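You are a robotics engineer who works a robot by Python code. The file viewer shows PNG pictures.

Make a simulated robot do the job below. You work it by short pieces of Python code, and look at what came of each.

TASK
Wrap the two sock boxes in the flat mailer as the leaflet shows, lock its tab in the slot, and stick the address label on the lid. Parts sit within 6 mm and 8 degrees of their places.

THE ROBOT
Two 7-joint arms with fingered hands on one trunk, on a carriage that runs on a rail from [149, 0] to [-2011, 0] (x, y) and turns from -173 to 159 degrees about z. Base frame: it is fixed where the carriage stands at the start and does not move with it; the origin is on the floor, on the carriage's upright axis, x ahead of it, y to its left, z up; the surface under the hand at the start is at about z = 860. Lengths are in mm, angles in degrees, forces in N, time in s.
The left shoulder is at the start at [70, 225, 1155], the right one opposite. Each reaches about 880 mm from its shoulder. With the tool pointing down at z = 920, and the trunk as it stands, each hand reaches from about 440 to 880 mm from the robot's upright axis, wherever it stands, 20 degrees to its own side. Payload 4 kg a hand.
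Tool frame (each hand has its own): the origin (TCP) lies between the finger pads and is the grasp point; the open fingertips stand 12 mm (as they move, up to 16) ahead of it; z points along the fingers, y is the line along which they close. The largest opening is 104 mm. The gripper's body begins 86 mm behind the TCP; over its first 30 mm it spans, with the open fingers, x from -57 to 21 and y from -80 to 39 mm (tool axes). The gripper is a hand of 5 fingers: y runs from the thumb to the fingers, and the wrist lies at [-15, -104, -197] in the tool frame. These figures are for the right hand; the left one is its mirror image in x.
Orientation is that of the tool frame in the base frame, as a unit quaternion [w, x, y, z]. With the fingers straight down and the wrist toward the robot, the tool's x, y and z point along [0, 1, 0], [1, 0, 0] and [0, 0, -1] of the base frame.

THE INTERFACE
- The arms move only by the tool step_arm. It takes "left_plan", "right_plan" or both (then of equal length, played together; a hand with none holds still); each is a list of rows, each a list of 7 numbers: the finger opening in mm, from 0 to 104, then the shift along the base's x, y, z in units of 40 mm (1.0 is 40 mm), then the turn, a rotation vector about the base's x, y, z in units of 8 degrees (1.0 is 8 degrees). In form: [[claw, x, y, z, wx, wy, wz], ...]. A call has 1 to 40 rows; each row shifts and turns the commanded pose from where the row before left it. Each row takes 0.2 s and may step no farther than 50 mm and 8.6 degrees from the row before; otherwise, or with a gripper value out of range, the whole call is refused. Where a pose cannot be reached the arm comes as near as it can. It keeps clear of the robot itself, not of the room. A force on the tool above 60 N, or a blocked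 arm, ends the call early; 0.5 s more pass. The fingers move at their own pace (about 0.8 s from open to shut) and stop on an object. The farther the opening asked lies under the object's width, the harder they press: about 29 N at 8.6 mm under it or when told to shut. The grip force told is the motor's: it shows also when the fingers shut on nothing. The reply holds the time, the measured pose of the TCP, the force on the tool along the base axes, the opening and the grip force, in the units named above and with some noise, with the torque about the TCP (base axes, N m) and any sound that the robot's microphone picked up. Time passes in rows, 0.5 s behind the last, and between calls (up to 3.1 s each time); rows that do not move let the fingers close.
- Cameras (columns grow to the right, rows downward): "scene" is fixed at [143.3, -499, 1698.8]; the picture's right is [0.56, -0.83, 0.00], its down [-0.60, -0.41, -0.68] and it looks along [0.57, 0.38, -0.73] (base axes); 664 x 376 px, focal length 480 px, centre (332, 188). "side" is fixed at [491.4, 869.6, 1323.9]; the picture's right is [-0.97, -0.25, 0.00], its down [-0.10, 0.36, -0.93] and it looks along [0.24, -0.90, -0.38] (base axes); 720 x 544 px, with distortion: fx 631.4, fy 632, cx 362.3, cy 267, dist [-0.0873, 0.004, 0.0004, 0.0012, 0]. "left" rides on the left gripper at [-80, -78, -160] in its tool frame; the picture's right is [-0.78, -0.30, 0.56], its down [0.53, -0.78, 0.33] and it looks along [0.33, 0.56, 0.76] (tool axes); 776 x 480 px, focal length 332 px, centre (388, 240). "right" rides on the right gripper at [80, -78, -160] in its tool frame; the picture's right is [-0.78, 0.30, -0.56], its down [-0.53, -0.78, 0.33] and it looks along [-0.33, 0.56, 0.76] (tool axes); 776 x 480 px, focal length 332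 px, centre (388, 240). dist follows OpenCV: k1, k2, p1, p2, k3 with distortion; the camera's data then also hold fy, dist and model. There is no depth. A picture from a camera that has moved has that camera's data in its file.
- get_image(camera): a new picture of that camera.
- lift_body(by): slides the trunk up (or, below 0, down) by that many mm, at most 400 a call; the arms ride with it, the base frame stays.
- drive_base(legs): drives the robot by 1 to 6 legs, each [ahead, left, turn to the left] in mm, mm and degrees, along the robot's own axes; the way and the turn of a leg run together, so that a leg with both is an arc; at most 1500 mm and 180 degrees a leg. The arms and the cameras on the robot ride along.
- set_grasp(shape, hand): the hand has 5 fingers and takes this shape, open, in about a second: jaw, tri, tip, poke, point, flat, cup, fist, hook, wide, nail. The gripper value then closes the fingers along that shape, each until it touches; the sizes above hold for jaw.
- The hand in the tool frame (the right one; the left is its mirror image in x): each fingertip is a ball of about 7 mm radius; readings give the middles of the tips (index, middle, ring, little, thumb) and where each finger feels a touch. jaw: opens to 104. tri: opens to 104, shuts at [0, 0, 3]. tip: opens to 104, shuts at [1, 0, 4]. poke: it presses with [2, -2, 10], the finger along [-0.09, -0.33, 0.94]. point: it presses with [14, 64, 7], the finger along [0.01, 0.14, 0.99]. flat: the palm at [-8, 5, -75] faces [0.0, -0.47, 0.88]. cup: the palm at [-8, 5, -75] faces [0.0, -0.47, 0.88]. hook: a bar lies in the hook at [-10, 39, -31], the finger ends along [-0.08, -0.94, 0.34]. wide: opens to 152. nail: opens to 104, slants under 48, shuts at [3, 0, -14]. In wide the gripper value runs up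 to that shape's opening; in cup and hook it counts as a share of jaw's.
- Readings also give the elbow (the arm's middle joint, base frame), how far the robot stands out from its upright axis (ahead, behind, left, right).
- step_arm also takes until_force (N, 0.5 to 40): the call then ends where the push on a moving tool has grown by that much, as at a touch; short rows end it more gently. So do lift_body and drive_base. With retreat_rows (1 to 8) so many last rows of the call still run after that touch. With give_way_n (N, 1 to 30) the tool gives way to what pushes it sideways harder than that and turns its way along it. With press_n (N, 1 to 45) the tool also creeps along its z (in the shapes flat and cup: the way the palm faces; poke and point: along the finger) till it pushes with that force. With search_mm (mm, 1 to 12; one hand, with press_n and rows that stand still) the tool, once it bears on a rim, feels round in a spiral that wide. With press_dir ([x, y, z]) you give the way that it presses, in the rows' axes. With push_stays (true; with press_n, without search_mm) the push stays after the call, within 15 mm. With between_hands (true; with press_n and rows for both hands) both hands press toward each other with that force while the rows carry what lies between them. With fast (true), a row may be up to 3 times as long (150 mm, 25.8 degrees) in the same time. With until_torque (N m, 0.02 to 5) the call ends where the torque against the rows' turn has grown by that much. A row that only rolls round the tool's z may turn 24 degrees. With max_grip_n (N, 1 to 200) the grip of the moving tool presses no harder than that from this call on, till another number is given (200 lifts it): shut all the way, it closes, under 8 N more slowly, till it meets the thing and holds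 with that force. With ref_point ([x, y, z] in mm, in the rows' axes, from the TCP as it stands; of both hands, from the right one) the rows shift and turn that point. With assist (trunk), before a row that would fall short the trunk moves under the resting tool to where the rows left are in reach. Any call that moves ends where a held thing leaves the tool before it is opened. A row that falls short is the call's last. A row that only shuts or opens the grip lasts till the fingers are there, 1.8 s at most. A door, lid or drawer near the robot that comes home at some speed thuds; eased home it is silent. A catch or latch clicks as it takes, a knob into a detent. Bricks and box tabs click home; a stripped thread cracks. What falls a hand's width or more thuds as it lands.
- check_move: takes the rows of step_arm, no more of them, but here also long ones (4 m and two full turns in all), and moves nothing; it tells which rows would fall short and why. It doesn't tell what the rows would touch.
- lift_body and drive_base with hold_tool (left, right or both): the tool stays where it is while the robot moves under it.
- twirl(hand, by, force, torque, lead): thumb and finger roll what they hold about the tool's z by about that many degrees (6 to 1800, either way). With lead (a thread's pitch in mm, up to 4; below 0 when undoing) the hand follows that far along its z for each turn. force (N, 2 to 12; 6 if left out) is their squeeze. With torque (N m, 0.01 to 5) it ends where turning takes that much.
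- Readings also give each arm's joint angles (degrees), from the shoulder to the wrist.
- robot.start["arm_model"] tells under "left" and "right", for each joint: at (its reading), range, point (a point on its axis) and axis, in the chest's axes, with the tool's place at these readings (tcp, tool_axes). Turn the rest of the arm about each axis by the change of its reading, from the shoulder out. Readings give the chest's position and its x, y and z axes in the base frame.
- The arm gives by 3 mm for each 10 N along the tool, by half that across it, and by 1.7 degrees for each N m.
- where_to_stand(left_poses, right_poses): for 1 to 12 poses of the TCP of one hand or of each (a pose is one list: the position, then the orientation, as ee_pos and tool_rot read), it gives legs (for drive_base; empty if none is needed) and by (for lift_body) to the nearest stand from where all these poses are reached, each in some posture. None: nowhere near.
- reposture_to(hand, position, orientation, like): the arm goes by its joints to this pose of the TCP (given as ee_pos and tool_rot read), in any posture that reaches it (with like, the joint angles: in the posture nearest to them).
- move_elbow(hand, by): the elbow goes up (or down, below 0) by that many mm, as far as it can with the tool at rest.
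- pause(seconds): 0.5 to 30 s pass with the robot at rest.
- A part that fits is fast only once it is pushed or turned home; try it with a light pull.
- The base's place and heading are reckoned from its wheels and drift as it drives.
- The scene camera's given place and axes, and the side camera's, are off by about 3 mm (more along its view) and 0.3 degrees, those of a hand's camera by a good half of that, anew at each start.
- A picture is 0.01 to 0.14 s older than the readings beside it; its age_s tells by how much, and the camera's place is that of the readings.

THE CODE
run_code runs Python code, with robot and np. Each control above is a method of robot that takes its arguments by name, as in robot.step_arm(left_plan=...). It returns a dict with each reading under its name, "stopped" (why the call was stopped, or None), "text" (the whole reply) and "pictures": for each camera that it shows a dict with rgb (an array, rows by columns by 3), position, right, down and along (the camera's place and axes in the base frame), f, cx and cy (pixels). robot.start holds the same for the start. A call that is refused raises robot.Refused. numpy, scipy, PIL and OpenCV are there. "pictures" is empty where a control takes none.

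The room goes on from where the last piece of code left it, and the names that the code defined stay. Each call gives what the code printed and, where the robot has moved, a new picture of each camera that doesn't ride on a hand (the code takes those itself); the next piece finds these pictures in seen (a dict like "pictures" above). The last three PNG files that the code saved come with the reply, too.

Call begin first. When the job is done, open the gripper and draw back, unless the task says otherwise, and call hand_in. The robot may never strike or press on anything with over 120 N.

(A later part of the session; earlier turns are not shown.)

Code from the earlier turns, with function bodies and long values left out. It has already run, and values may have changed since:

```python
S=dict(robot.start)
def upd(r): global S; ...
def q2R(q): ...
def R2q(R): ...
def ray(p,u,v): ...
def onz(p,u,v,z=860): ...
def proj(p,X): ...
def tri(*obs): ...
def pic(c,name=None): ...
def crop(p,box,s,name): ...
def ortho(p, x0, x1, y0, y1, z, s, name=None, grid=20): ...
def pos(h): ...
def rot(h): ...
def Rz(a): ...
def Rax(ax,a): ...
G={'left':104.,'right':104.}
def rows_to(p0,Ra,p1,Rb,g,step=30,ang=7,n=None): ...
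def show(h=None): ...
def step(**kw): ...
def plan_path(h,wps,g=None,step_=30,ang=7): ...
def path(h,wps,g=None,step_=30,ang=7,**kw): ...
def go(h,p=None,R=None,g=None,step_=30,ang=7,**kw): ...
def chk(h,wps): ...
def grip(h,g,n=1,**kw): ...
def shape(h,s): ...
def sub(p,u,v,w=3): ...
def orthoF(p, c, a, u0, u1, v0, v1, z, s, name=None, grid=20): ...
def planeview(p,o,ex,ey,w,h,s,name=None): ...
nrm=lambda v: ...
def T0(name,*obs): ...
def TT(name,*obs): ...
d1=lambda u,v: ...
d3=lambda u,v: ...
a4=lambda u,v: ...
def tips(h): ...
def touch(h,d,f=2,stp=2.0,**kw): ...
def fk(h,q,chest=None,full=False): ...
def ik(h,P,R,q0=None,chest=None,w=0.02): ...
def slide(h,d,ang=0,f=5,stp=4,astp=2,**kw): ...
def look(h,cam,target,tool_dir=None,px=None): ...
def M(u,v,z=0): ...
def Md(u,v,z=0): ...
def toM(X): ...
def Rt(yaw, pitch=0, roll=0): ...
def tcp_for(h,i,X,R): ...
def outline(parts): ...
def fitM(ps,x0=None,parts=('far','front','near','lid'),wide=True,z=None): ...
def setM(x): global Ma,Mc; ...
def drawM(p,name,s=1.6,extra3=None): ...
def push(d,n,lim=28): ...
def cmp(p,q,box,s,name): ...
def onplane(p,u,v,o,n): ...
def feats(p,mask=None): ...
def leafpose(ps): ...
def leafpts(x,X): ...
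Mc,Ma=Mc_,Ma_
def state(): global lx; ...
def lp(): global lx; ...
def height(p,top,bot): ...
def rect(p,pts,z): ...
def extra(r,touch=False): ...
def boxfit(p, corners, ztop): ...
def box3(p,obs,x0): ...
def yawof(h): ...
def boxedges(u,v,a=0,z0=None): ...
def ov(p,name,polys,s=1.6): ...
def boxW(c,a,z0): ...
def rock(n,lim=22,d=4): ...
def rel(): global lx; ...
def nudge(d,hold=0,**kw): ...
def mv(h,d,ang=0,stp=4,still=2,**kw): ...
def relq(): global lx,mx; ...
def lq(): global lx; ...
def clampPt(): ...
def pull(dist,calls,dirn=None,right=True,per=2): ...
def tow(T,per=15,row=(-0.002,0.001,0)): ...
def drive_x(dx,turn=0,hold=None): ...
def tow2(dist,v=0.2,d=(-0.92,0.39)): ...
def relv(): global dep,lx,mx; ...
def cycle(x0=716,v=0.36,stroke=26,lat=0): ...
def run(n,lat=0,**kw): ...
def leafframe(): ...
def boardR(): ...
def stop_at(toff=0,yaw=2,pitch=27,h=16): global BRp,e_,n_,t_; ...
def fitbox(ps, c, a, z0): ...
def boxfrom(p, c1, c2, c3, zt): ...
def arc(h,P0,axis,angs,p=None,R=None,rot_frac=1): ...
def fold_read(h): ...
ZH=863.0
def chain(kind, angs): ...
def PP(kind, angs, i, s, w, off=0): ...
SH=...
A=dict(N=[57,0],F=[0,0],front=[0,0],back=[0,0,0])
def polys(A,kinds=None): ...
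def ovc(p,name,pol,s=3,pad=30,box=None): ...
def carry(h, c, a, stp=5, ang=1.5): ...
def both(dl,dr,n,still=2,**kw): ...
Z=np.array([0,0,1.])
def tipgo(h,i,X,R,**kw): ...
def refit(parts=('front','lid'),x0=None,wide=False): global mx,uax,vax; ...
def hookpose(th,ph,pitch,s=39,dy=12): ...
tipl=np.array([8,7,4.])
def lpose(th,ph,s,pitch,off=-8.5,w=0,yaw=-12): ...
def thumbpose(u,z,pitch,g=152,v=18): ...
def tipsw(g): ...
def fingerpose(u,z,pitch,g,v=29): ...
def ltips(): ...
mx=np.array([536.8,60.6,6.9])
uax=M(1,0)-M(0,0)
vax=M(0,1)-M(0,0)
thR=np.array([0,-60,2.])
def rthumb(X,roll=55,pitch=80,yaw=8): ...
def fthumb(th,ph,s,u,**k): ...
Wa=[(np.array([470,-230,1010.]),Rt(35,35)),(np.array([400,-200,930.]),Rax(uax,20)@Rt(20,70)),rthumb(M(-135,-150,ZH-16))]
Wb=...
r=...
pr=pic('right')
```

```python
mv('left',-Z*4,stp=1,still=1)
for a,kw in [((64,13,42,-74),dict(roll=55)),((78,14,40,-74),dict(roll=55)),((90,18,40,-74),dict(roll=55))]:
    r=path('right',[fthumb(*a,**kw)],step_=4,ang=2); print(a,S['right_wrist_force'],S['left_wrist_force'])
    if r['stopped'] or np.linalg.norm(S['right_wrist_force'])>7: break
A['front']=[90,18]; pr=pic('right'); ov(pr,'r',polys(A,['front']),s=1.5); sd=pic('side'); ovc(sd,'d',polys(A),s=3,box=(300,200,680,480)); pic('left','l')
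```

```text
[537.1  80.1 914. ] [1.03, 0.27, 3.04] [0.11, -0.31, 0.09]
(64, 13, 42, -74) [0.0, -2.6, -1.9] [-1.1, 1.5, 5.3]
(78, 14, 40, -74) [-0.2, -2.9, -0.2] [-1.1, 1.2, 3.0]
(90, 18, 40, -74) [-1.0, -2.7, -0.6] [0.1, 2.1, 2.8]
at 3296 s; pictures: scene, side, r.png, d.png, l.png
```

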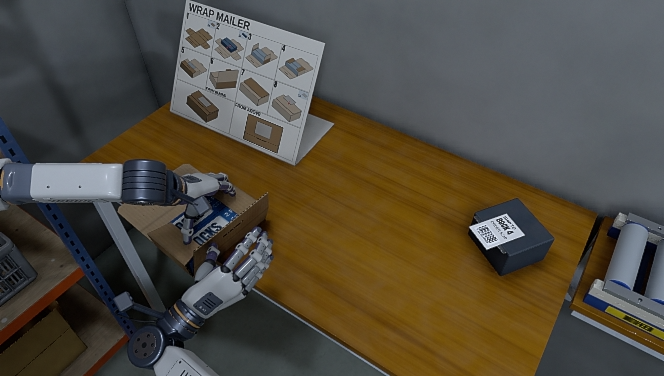

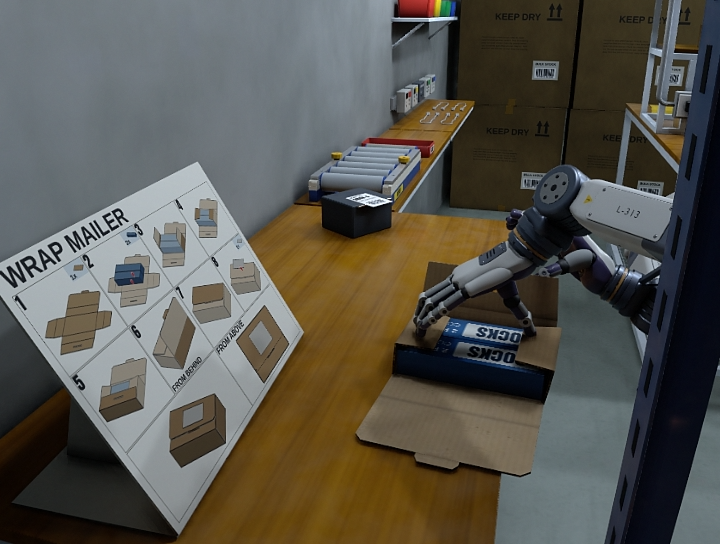

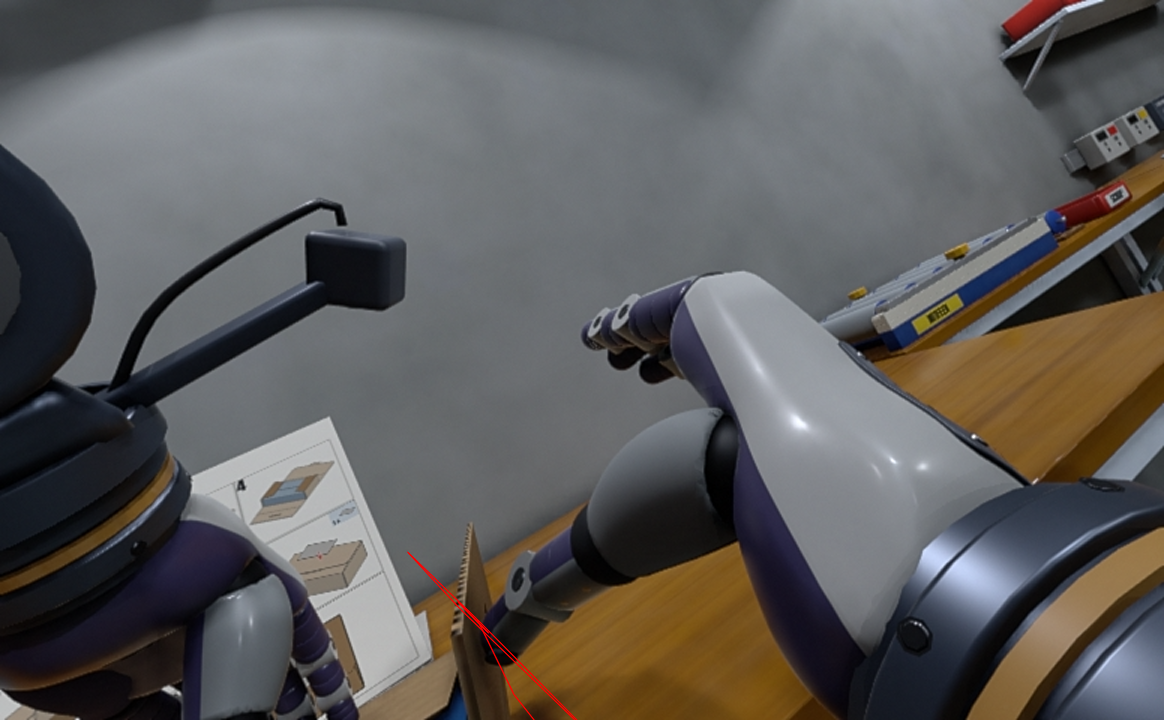

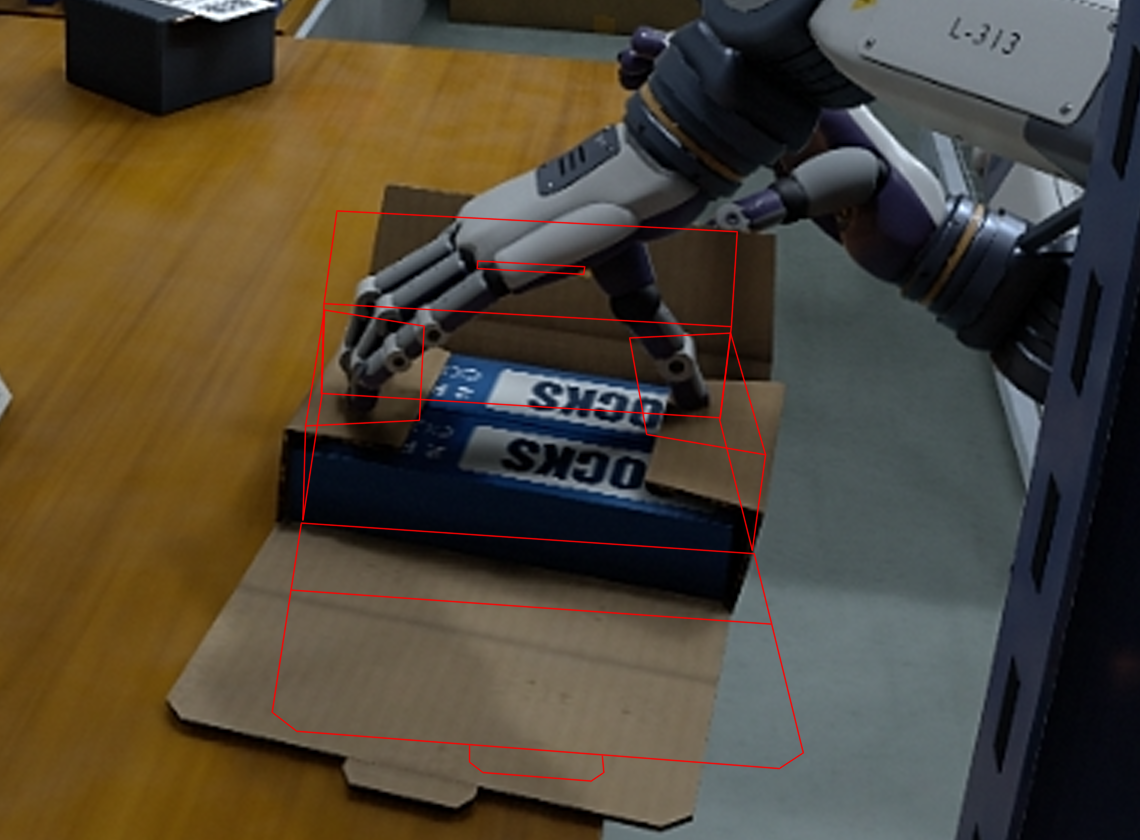

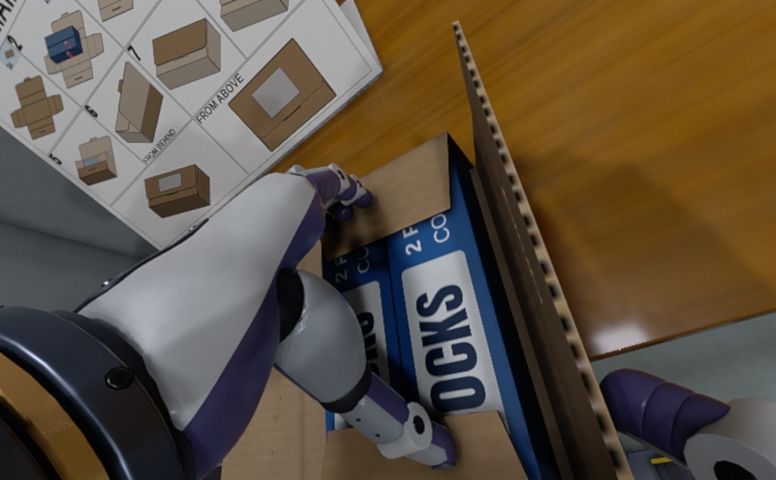

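```python
upd(robot.pause(seconds=8))
go('right',pos('right')-vax*45-Z*12,step_=6); go('right',pos('right')-uax*60-vax*10,step_=15)
go('left',pos('left')+Z*45,step_=6); go('left',pos('left')+Z*40,step_=15)
sd=refit(parts=('lid',),x0=[540,83,-7.],wide=True)
A['front']=[48,0]; A['N']=[72,68]; A['F']=[72,66]
ovc(sd,'d',polys(A),s=3,box=(300,200,680,500)); pl=pic('left'); ov(pl,'l',polys(A),s=1.5)
```

```text
> stopped in row 7 (left hand): the held thing left the tool; the commanded pose is now the measured one
STOPPED stopped in row 7 (left hand): the held thing left the tool; the commanded pose is now the measured one
mailer [533.9  86.9  -6. ]
at 3310 s; pictures: scene, side, d.png, l.png
```

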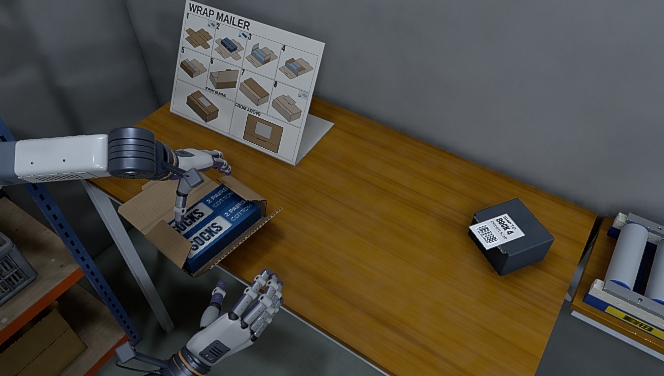

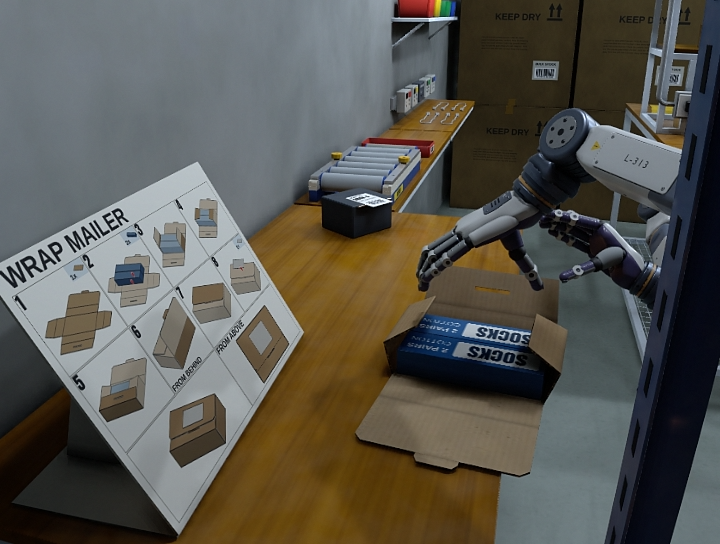

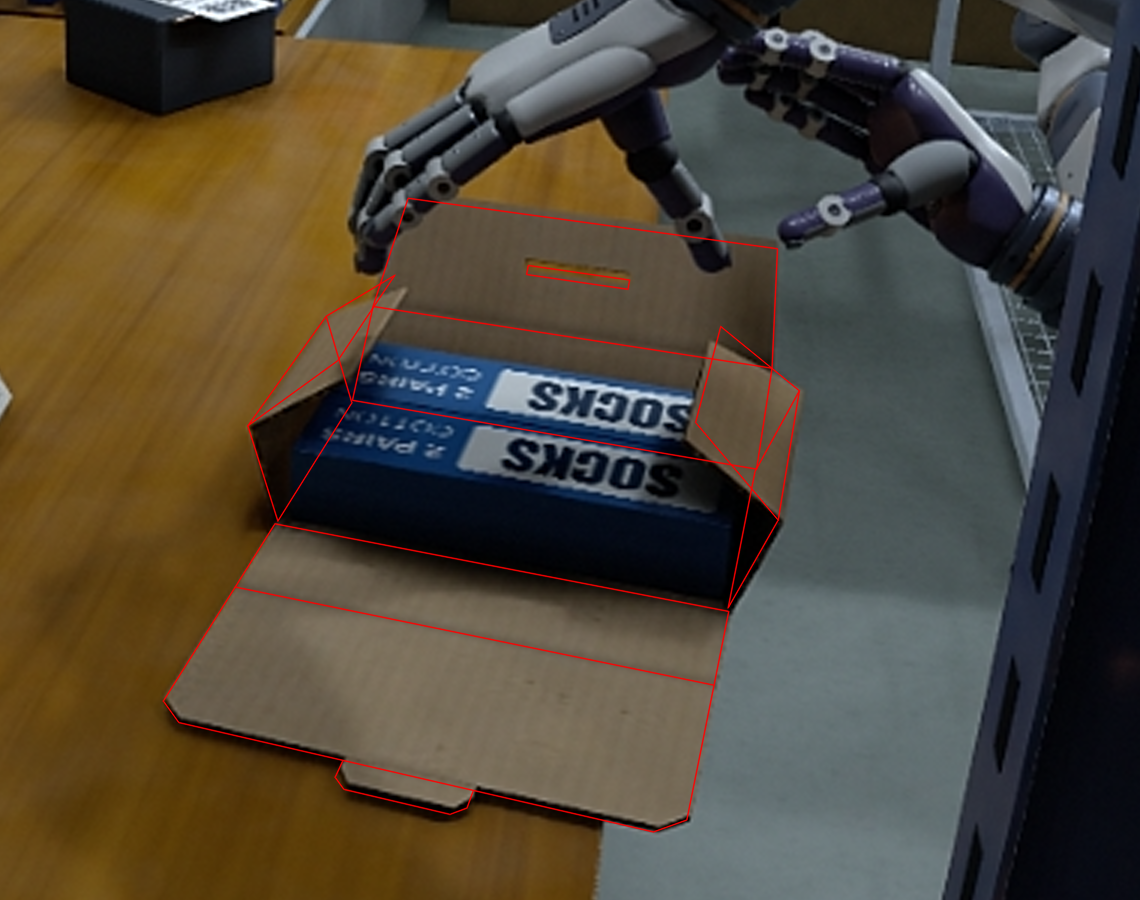

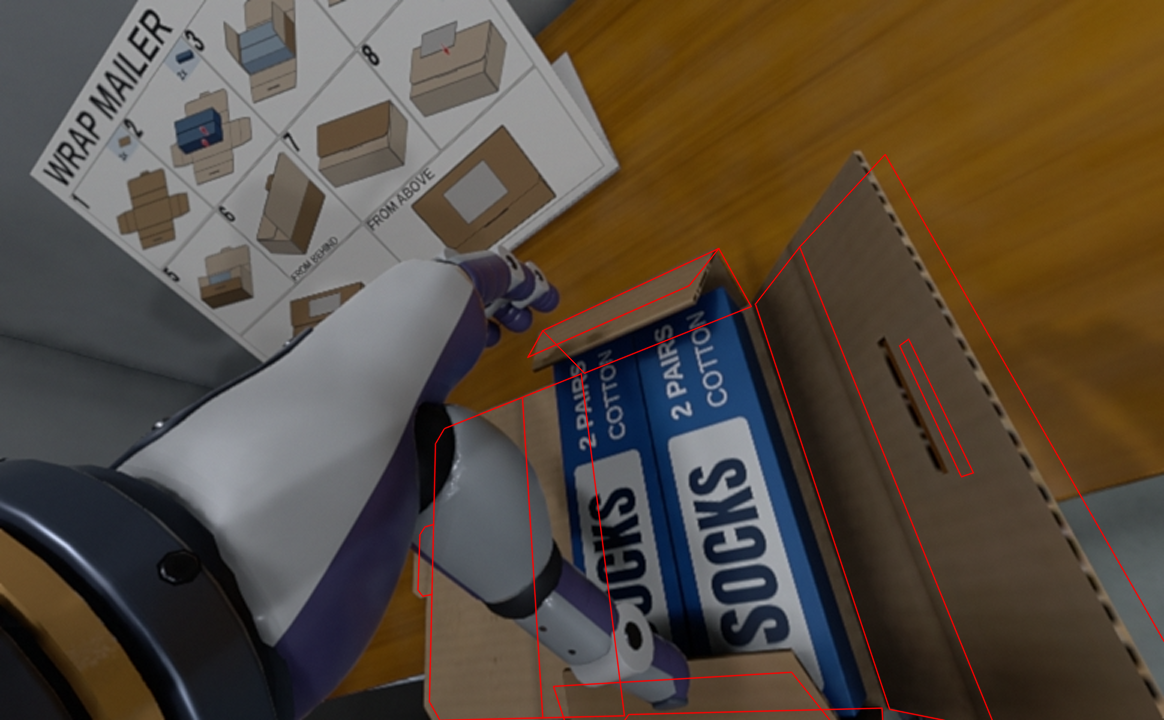

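```python
def centerpose(z,g=152,v=24,u=0,pitch=0):
    R=Rt(Ma,pitch); t=tipsw(g); mid=(t[4]+np.array([0,t[1][1],t[1][2]]))/2
    return (M(u,v,ZH+z)-R@mid,R,g)
path('left',[centerpose(110)],step_=10,ang=3); path('left',[centerpose(85),centerpose(60)],step_=4)
grip('left',152,3); print(ltips(),S['left_mean force'])
for i in range(4):
    mv('left',-Z*2,stp=1,still=3); print(ltips())
    if S['left_mean force'][2]>9: break
sd=refit(parts=('lid',)); A['N']=[90,92]; A['F']=[90,92]; A['front']=[53,2]; ovc(sd,'d',polys(A),s=3,box=(300,200,680,500))
pk=np.array([1.7,4,3.9])
def rpoke(X,pitch=30,yaw=80):
    R=Rt(Ma+yaw,pitch); return (np.array(X)-R@pk,R)
def fpoke(th,ph,s,u=15,off=-8.5,**k): return rpoke(PP('front',[th,ph],1,s,u,off=off),**k)
Wa=[(np.array([420,-200,1010.]),Rax(uax,15)@Rt(20,65)),(np.array([500,-170,1000.]),Rt(50,30)),rpoke(M(15,-185,ZH+90),pitch=45)]
Wb=[fpoke(53,2,40,off=-22,pitch=45),fpoke(70,12,42,pitch=40),fpoke(92,15,42),fpoke(92,50,40),fpoke(92,88,36)]
r=robot.check_move(right_plan=plan_path('right',Wa+Wb,104,100,20)[:40]); print(r['text'][:300])
```

```text
[[83.6, 33.8, 59.4], [-82.7, 23.1, 59.9]] [0.04, 0.16, 3.01]
[536.7 110.4 906.1] [-0.21, -0.05, 2.9] [0.0, -0.02, 0.0]
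[[83.1, 34.2, 56.6], [-82.4, 24.1, 58.0]]
[536.2 109.9 905.1] [0.06, 0.32, 3.63] [0.01, -0.11, 0.01]
[[82.5, 34.0, 56.0], [-83.8, 23.5, 56.4]]
[536.8 109.7 902.7] [0.24, 0.3, 4.01] [0.0, -0.08, -0.01]
[[83.2, 33.8, 53.6], [-83.7, 23.2, 55.6]]
[536.1 111.4 902. ] [-0.1, 0.31, 3.94] [0.03, -0.04, 0.05]
[[83.7, 35.2, 53.3], [-84.5, 24.8, 55.0]]
mailer [533.7  86.9  -6. ]
every row is in reach
right fingertips at the last pose, as now bent (base frame): [[555.0, 106.0, 951.0], [572.0, 101.0, 950.0], [587.0, 96.0, 953.0], [599.0, 80.0, 969.0], [532.0, 4.0, 893.0]]
at 3320 s; pictures: scene, side, d.png
```

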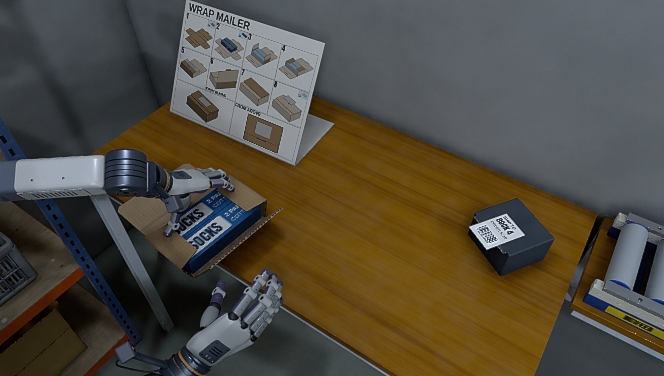

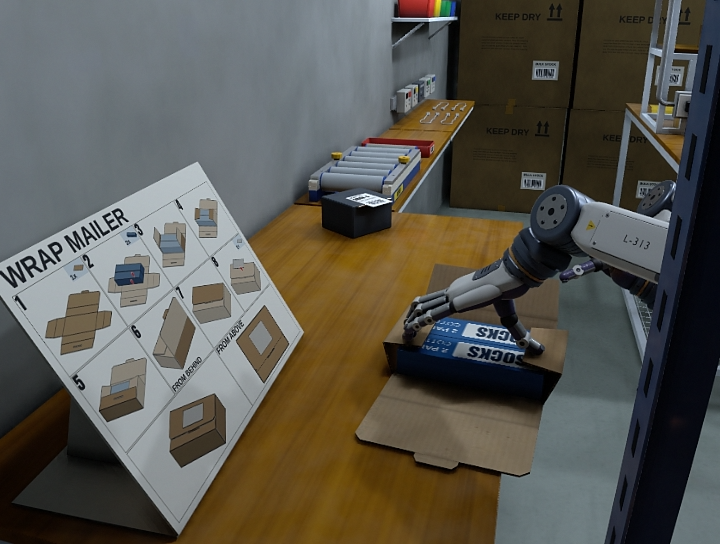

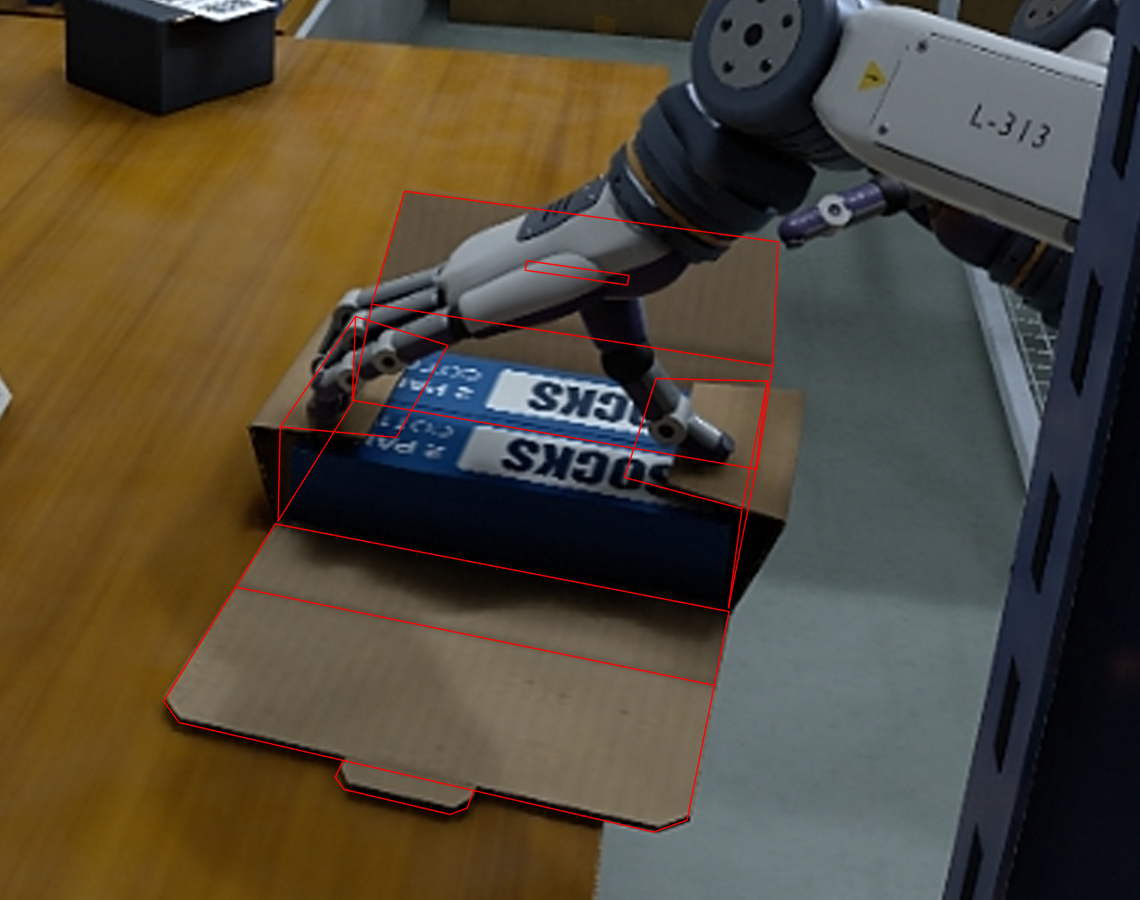

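```python
for g,z in [(146,56),(140,56),(134,56.5),(128,56.5),(122,56.5),(117,56.5)]:
    path('left',[centerpose(z,g)],step_=3); print(ltips(),S['left_wrist_force'])
sd=refit(parts=('lid',)); ovc(sd,'d',polys(A),s=3,box=(300,200,680,500)); pl=pic('left'); ov(pl,'l',polys(A),s=1.5)
```

```text
[[77.8, 32.2, 52.3], [-67.7, 23.9, 48.9]] [-2.6, 1.2, 7.0]
[[75.4, 33.9, 53.2], [-71.3, 21.9, 51.9]] [0.2, 1.1, 2.7]
[[72.8, 36.4, 55.0], [-66.3, 23.8, 52.8]] [0.1, -0.9, 1.2]
[[70.6, 35.2, 55.5], [-62.4, 23.2, 53.4]] [0.8, -0.3, 2.5]
[[65.6, 35.1, 54.7], [-55.6, 24.0, 52.0]] [0.0, -1.0, 2.1]
[[63.9, 36.0, 56.1], [-58.5, 24.2, 55.1]] [0.0, -0.2, 1.5]
mailer [533.8  86.7  -5.9]
at 3325 s; pictures: scene, side, d.png, l.png
```

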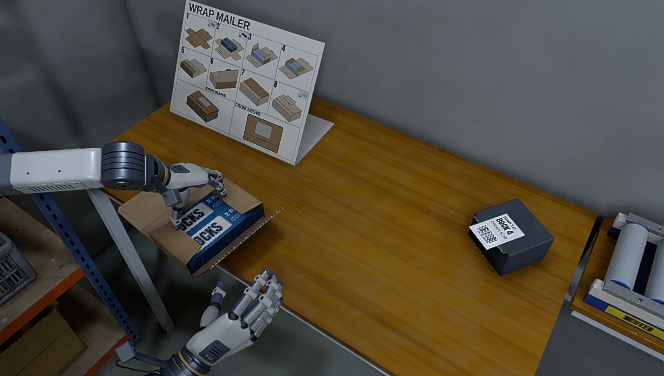

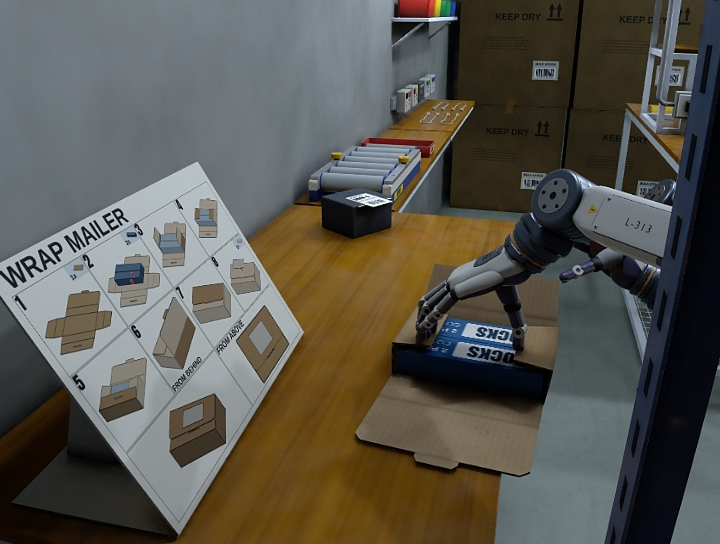

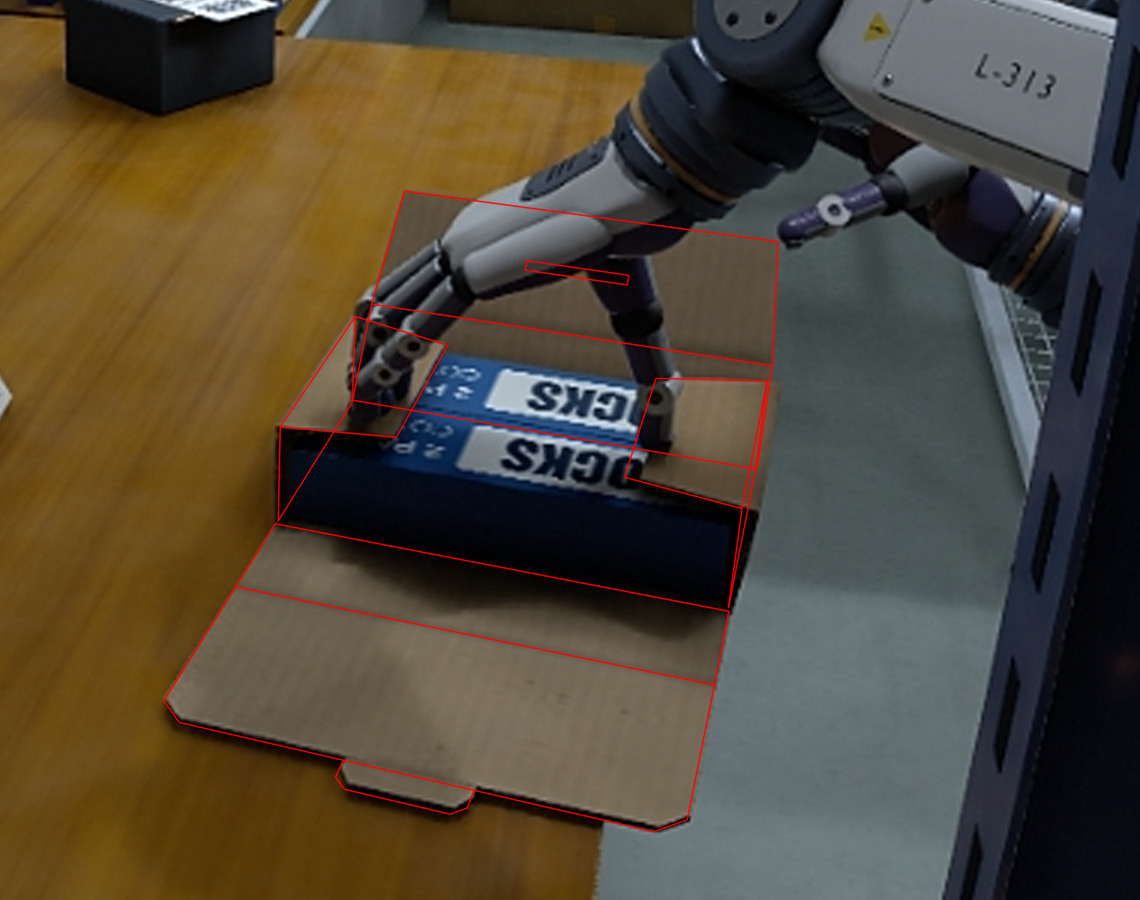

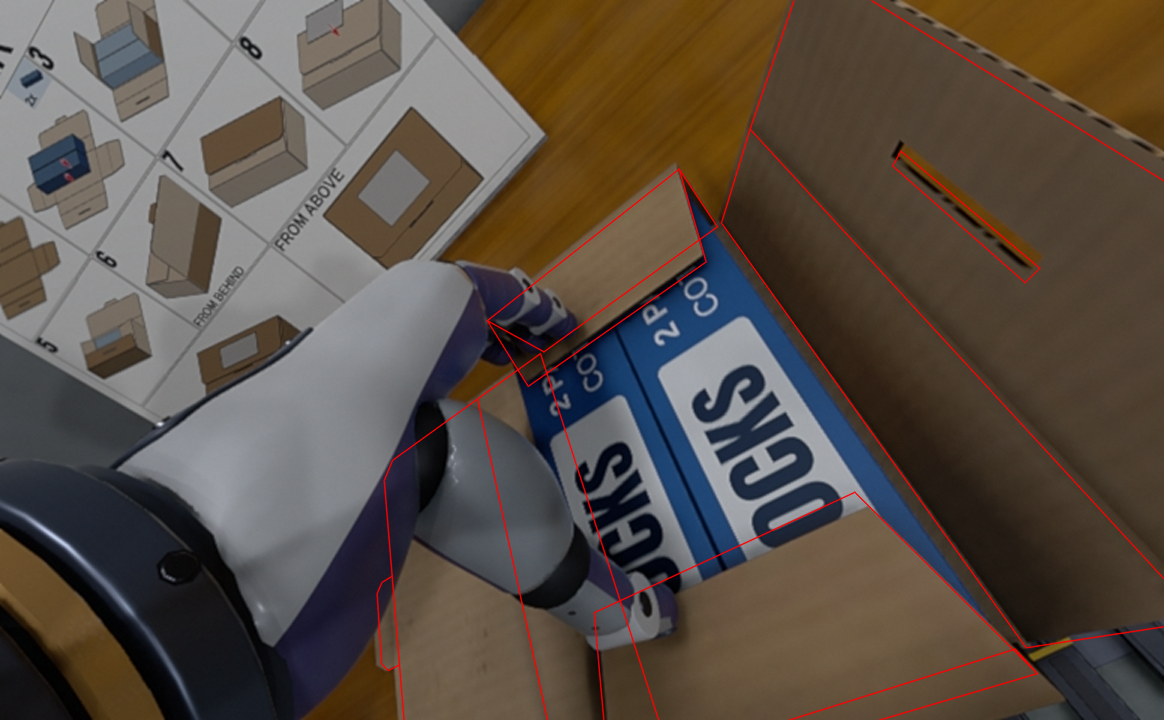

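```python
path('right',Wa[:2],g=104,step_=30,ang=7); shape('right','poke'); G['right']=0
path('right',Wa[2:]+Wb[:1],step_=15)
mv('left',-uax*5-Z*1,stp=1,still=1); print(ltips())
for i in range(7):
    mv('left',-Z*2.5,stp=1,still=3); print(ltips())
    if S['left_mean force'][2]>10: break
pr=pic('right'); ov(pr,'r',polys(A,['front']),s=1.5); pl=pic('left','l'); print(toM(tips('right')[0]))
```

```text
[530.4 112.3 917. ] [-0.1, 0.31, 3.94] [0.01, -0.01, -0.01]
[[58.3, 35.8, 53.7], [-68.1, 25.1, 54.9]]
[529.5 111.4 914.7] [0.47, 0.02, 2.01] [0.03, 0.03, 0.03]
[[57.5, 34.8, 51.4], [-70.8, 24.1, 52.6]]
[530.5 110.2 914.1] [0.7, 0.36, 3.2] [0.0, -0.07, -0.01]
[[58.6, 33.8, 50.9], [-68.0, 23.4, 52.7]]
[530.2 110.3 913.7] [0.3, -0.16, 5.39] [0.04, -0.24, 0.03]
[[58.3, 33.7, 50.9], [-70.5, 23.3, 51.5]]
[530.7 111.8 911.4] [-0.48, 0.3, 7.19] [0.03, -0.34, 0.03]
[[61.0, 35.3, 48.2], [-70.2, 24.9, 49.0]]
[530.9 111.7 911.8] [-1.3, 0.41, 11.42] [0.03, -0.45, 0.03]
[[61.2, 35.3, 49.0], [-70.0, 24.8, 49.0]]
[  13.  -139.6  922.8]
at 3343 s; pictures: scene, side, r.png, l.png
```

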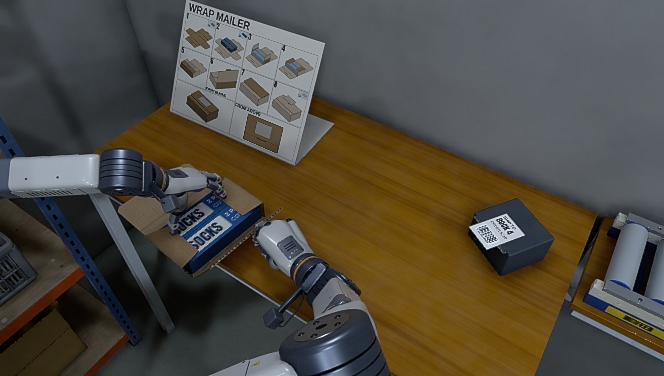

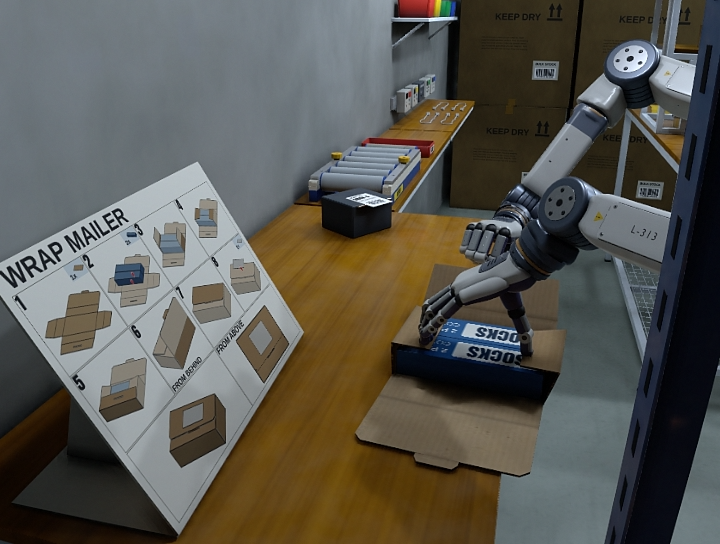

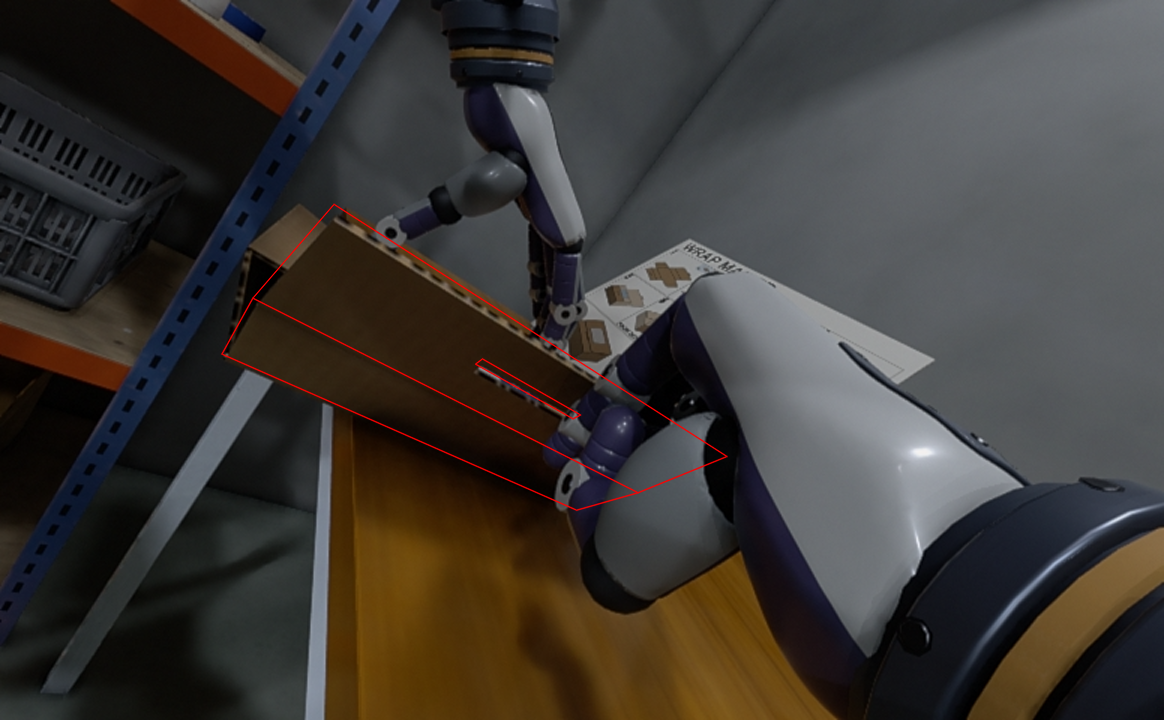

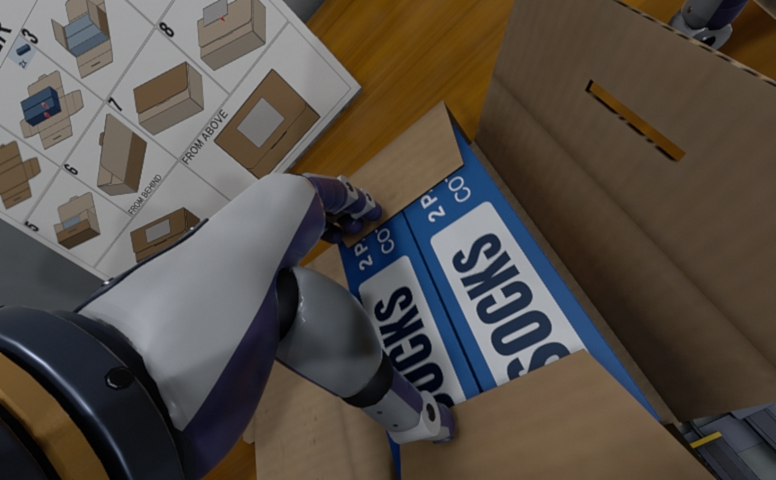

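```python
for a,pt in [((53,2,42),45),((66,10,44),42),((80,13,44),36),((91,16,44),32),((92,35,44),30),((92,55,42),30),((92,72,40),30),((92,87,38),30)]:
    r=path('right',[fpoke(*a,u=34,pitch=pt)],step_=4,ang=2); print(a,S['right_wrist_force'],S['left_wrist_force'])
    if r['stopped'] or np.linalg.norm(S['right_wrist_force'])>12: break
sd=refit(parts=('lid',)); A['front']=[91,88]; ovc(sd,'d',polys(A),s=3,box=(300,200,680,500))
pr=pic('right'); ov(pr,'r',polys(A,['front']),s=1.5); pl=pic('left'); ov(pl,'l',polys(A,['front']),s=1.5)
```

```text
(53, 2, 42) [-0.4, -0.7, 0.1] [-1.3, 0.5, 11.1]
(66, 10, 44) [-0.6, -1.2, -0.8] [-1.4, 0.3, 10.1]
(80, 13, 44) [0.9, -2.0, 0.3] [-1.2, -0.2, 10.9]
(91, 16, 44) [0.4, -2.7, 1.0] [-0.9, 0.7, 10.4]
(92, 35, 44) [0.0, -6.1, 3.5] [0.1, 1.1, 10.2]
(92, 55, 42) [0.6, -5.3, 4.4] [-0.1, 0.5, 9.8]
(92, 72, 40) [-0.9, -0.5, 6.1] [-0.3, 0.8, 8.8]
(92, 87, 38) [1.7, 1.0, 7.4] [-0.4, -0.2, 10.1]
mailer [533.8  87.2  -6. ]
at 3356 s; pictures: scene, side, d.png, r.png, l.png
```

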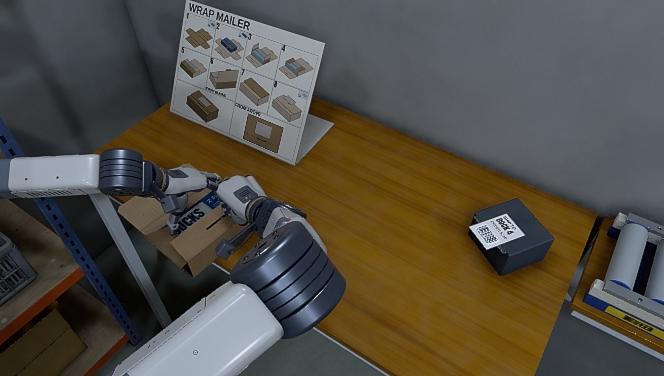

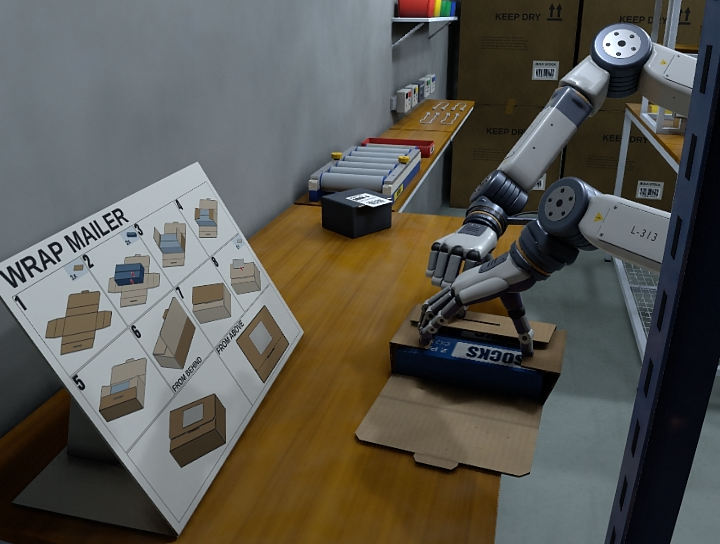

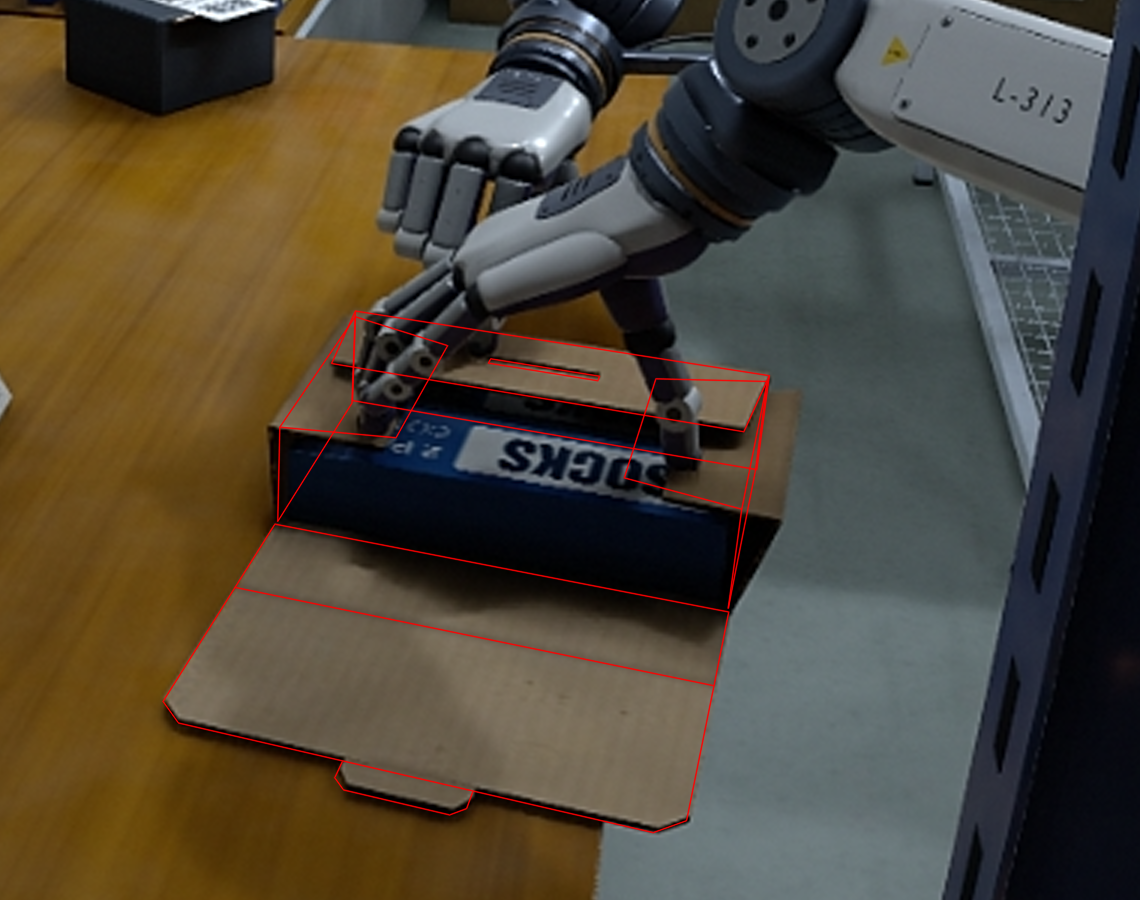

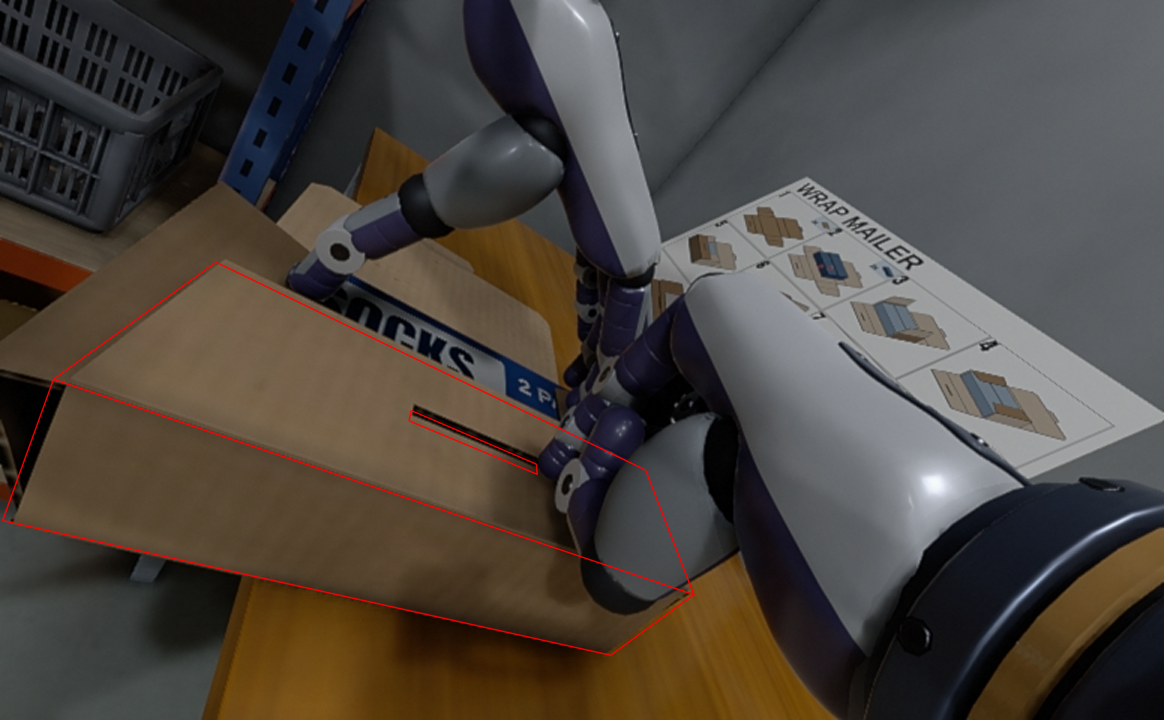

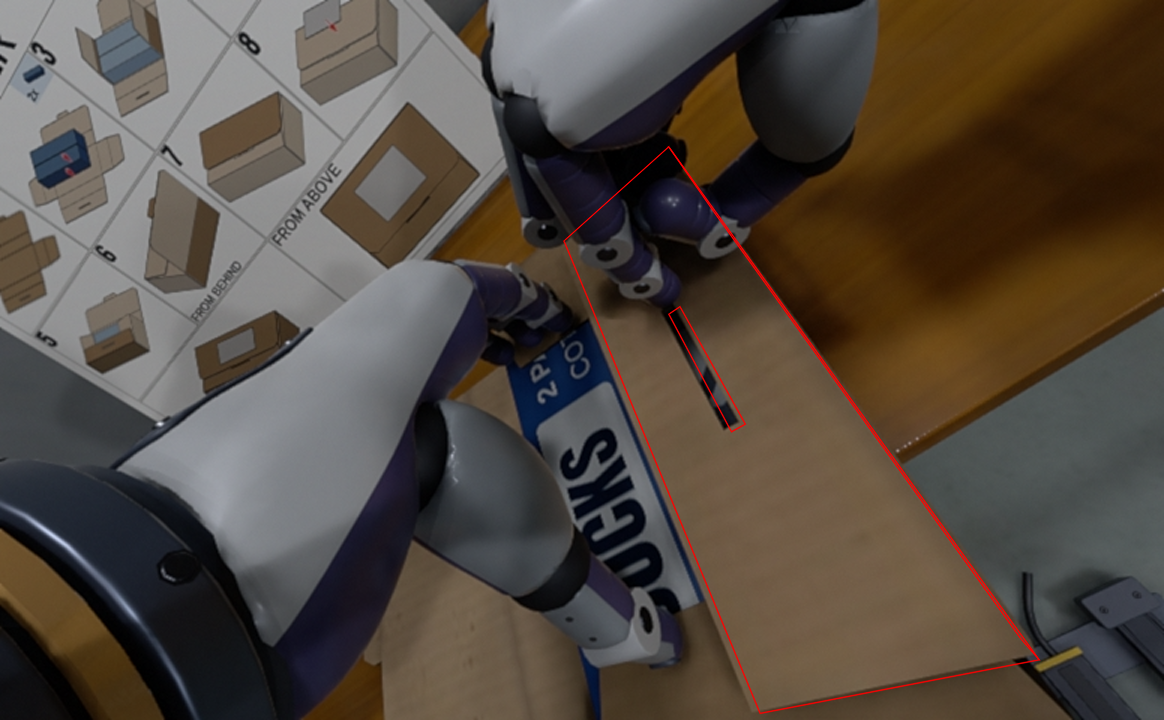

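```python
r=go('left',pos('left')+Z*25,step_=5)
go('left',M(-10,45,ZH+135),step_=15)
sd=pic('side'); A['N']=[78,100]; A['F']=[88,92]; ovc(sd,'d0',polys(A),s=3,box=(300,200,680,500)); print(S['right_wrist_force'])
shape('left','jaw'); G['left']=0
Rl=Rt(Ma-12,32)
def lend(u,z,v=10): return (M(u,v,ZH+z)-Rl@tipl,Rl)
W=[lend(-120,130,30),lend(-165,90,15),lend(-150,36)]
r=robot.check_move(left_plan=plan_path('left',W+[lend(-105,36)],0,100,20)[:40]); print(r['text'][:100])
if 'every row' in r['text']:
    path('left',W,g=0,step_=20); print(S['left_elbow'])
    touch('left',uax*42,f=3,stp=1.5); print(toM(tips('left')[1])-[0,0,ZH])
sd=refit(parts=('lid',)); A['N']=[90,90]; ovc(sd,'d',polys(A),s=3,box=(300,200,680,500)); pic('right','r')
```

```text
> stopped in row 5 (left hand): the held thing left the tool; the commanded pose is now the measured one
STOPPED stopped in row 5 (left hand): the held thing left the tool; the commanded pose is now the measured one
[-0.5, -0.8, 4.1]
every row is in reach
left fingertips at the last pose, as now bent (base frame): [[466.0, 83.0, 927
[87.8, 484.5, 1018.8]
touch: None [413.7 102.3 899. ] F [-0.6, 0.0, -0.4]
[-118.2   13.1   34.4]
mailer [534.8  90.9  -5.1]
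at 3370 s; pictures: scene, side, d0.png, d.png, r.png
```

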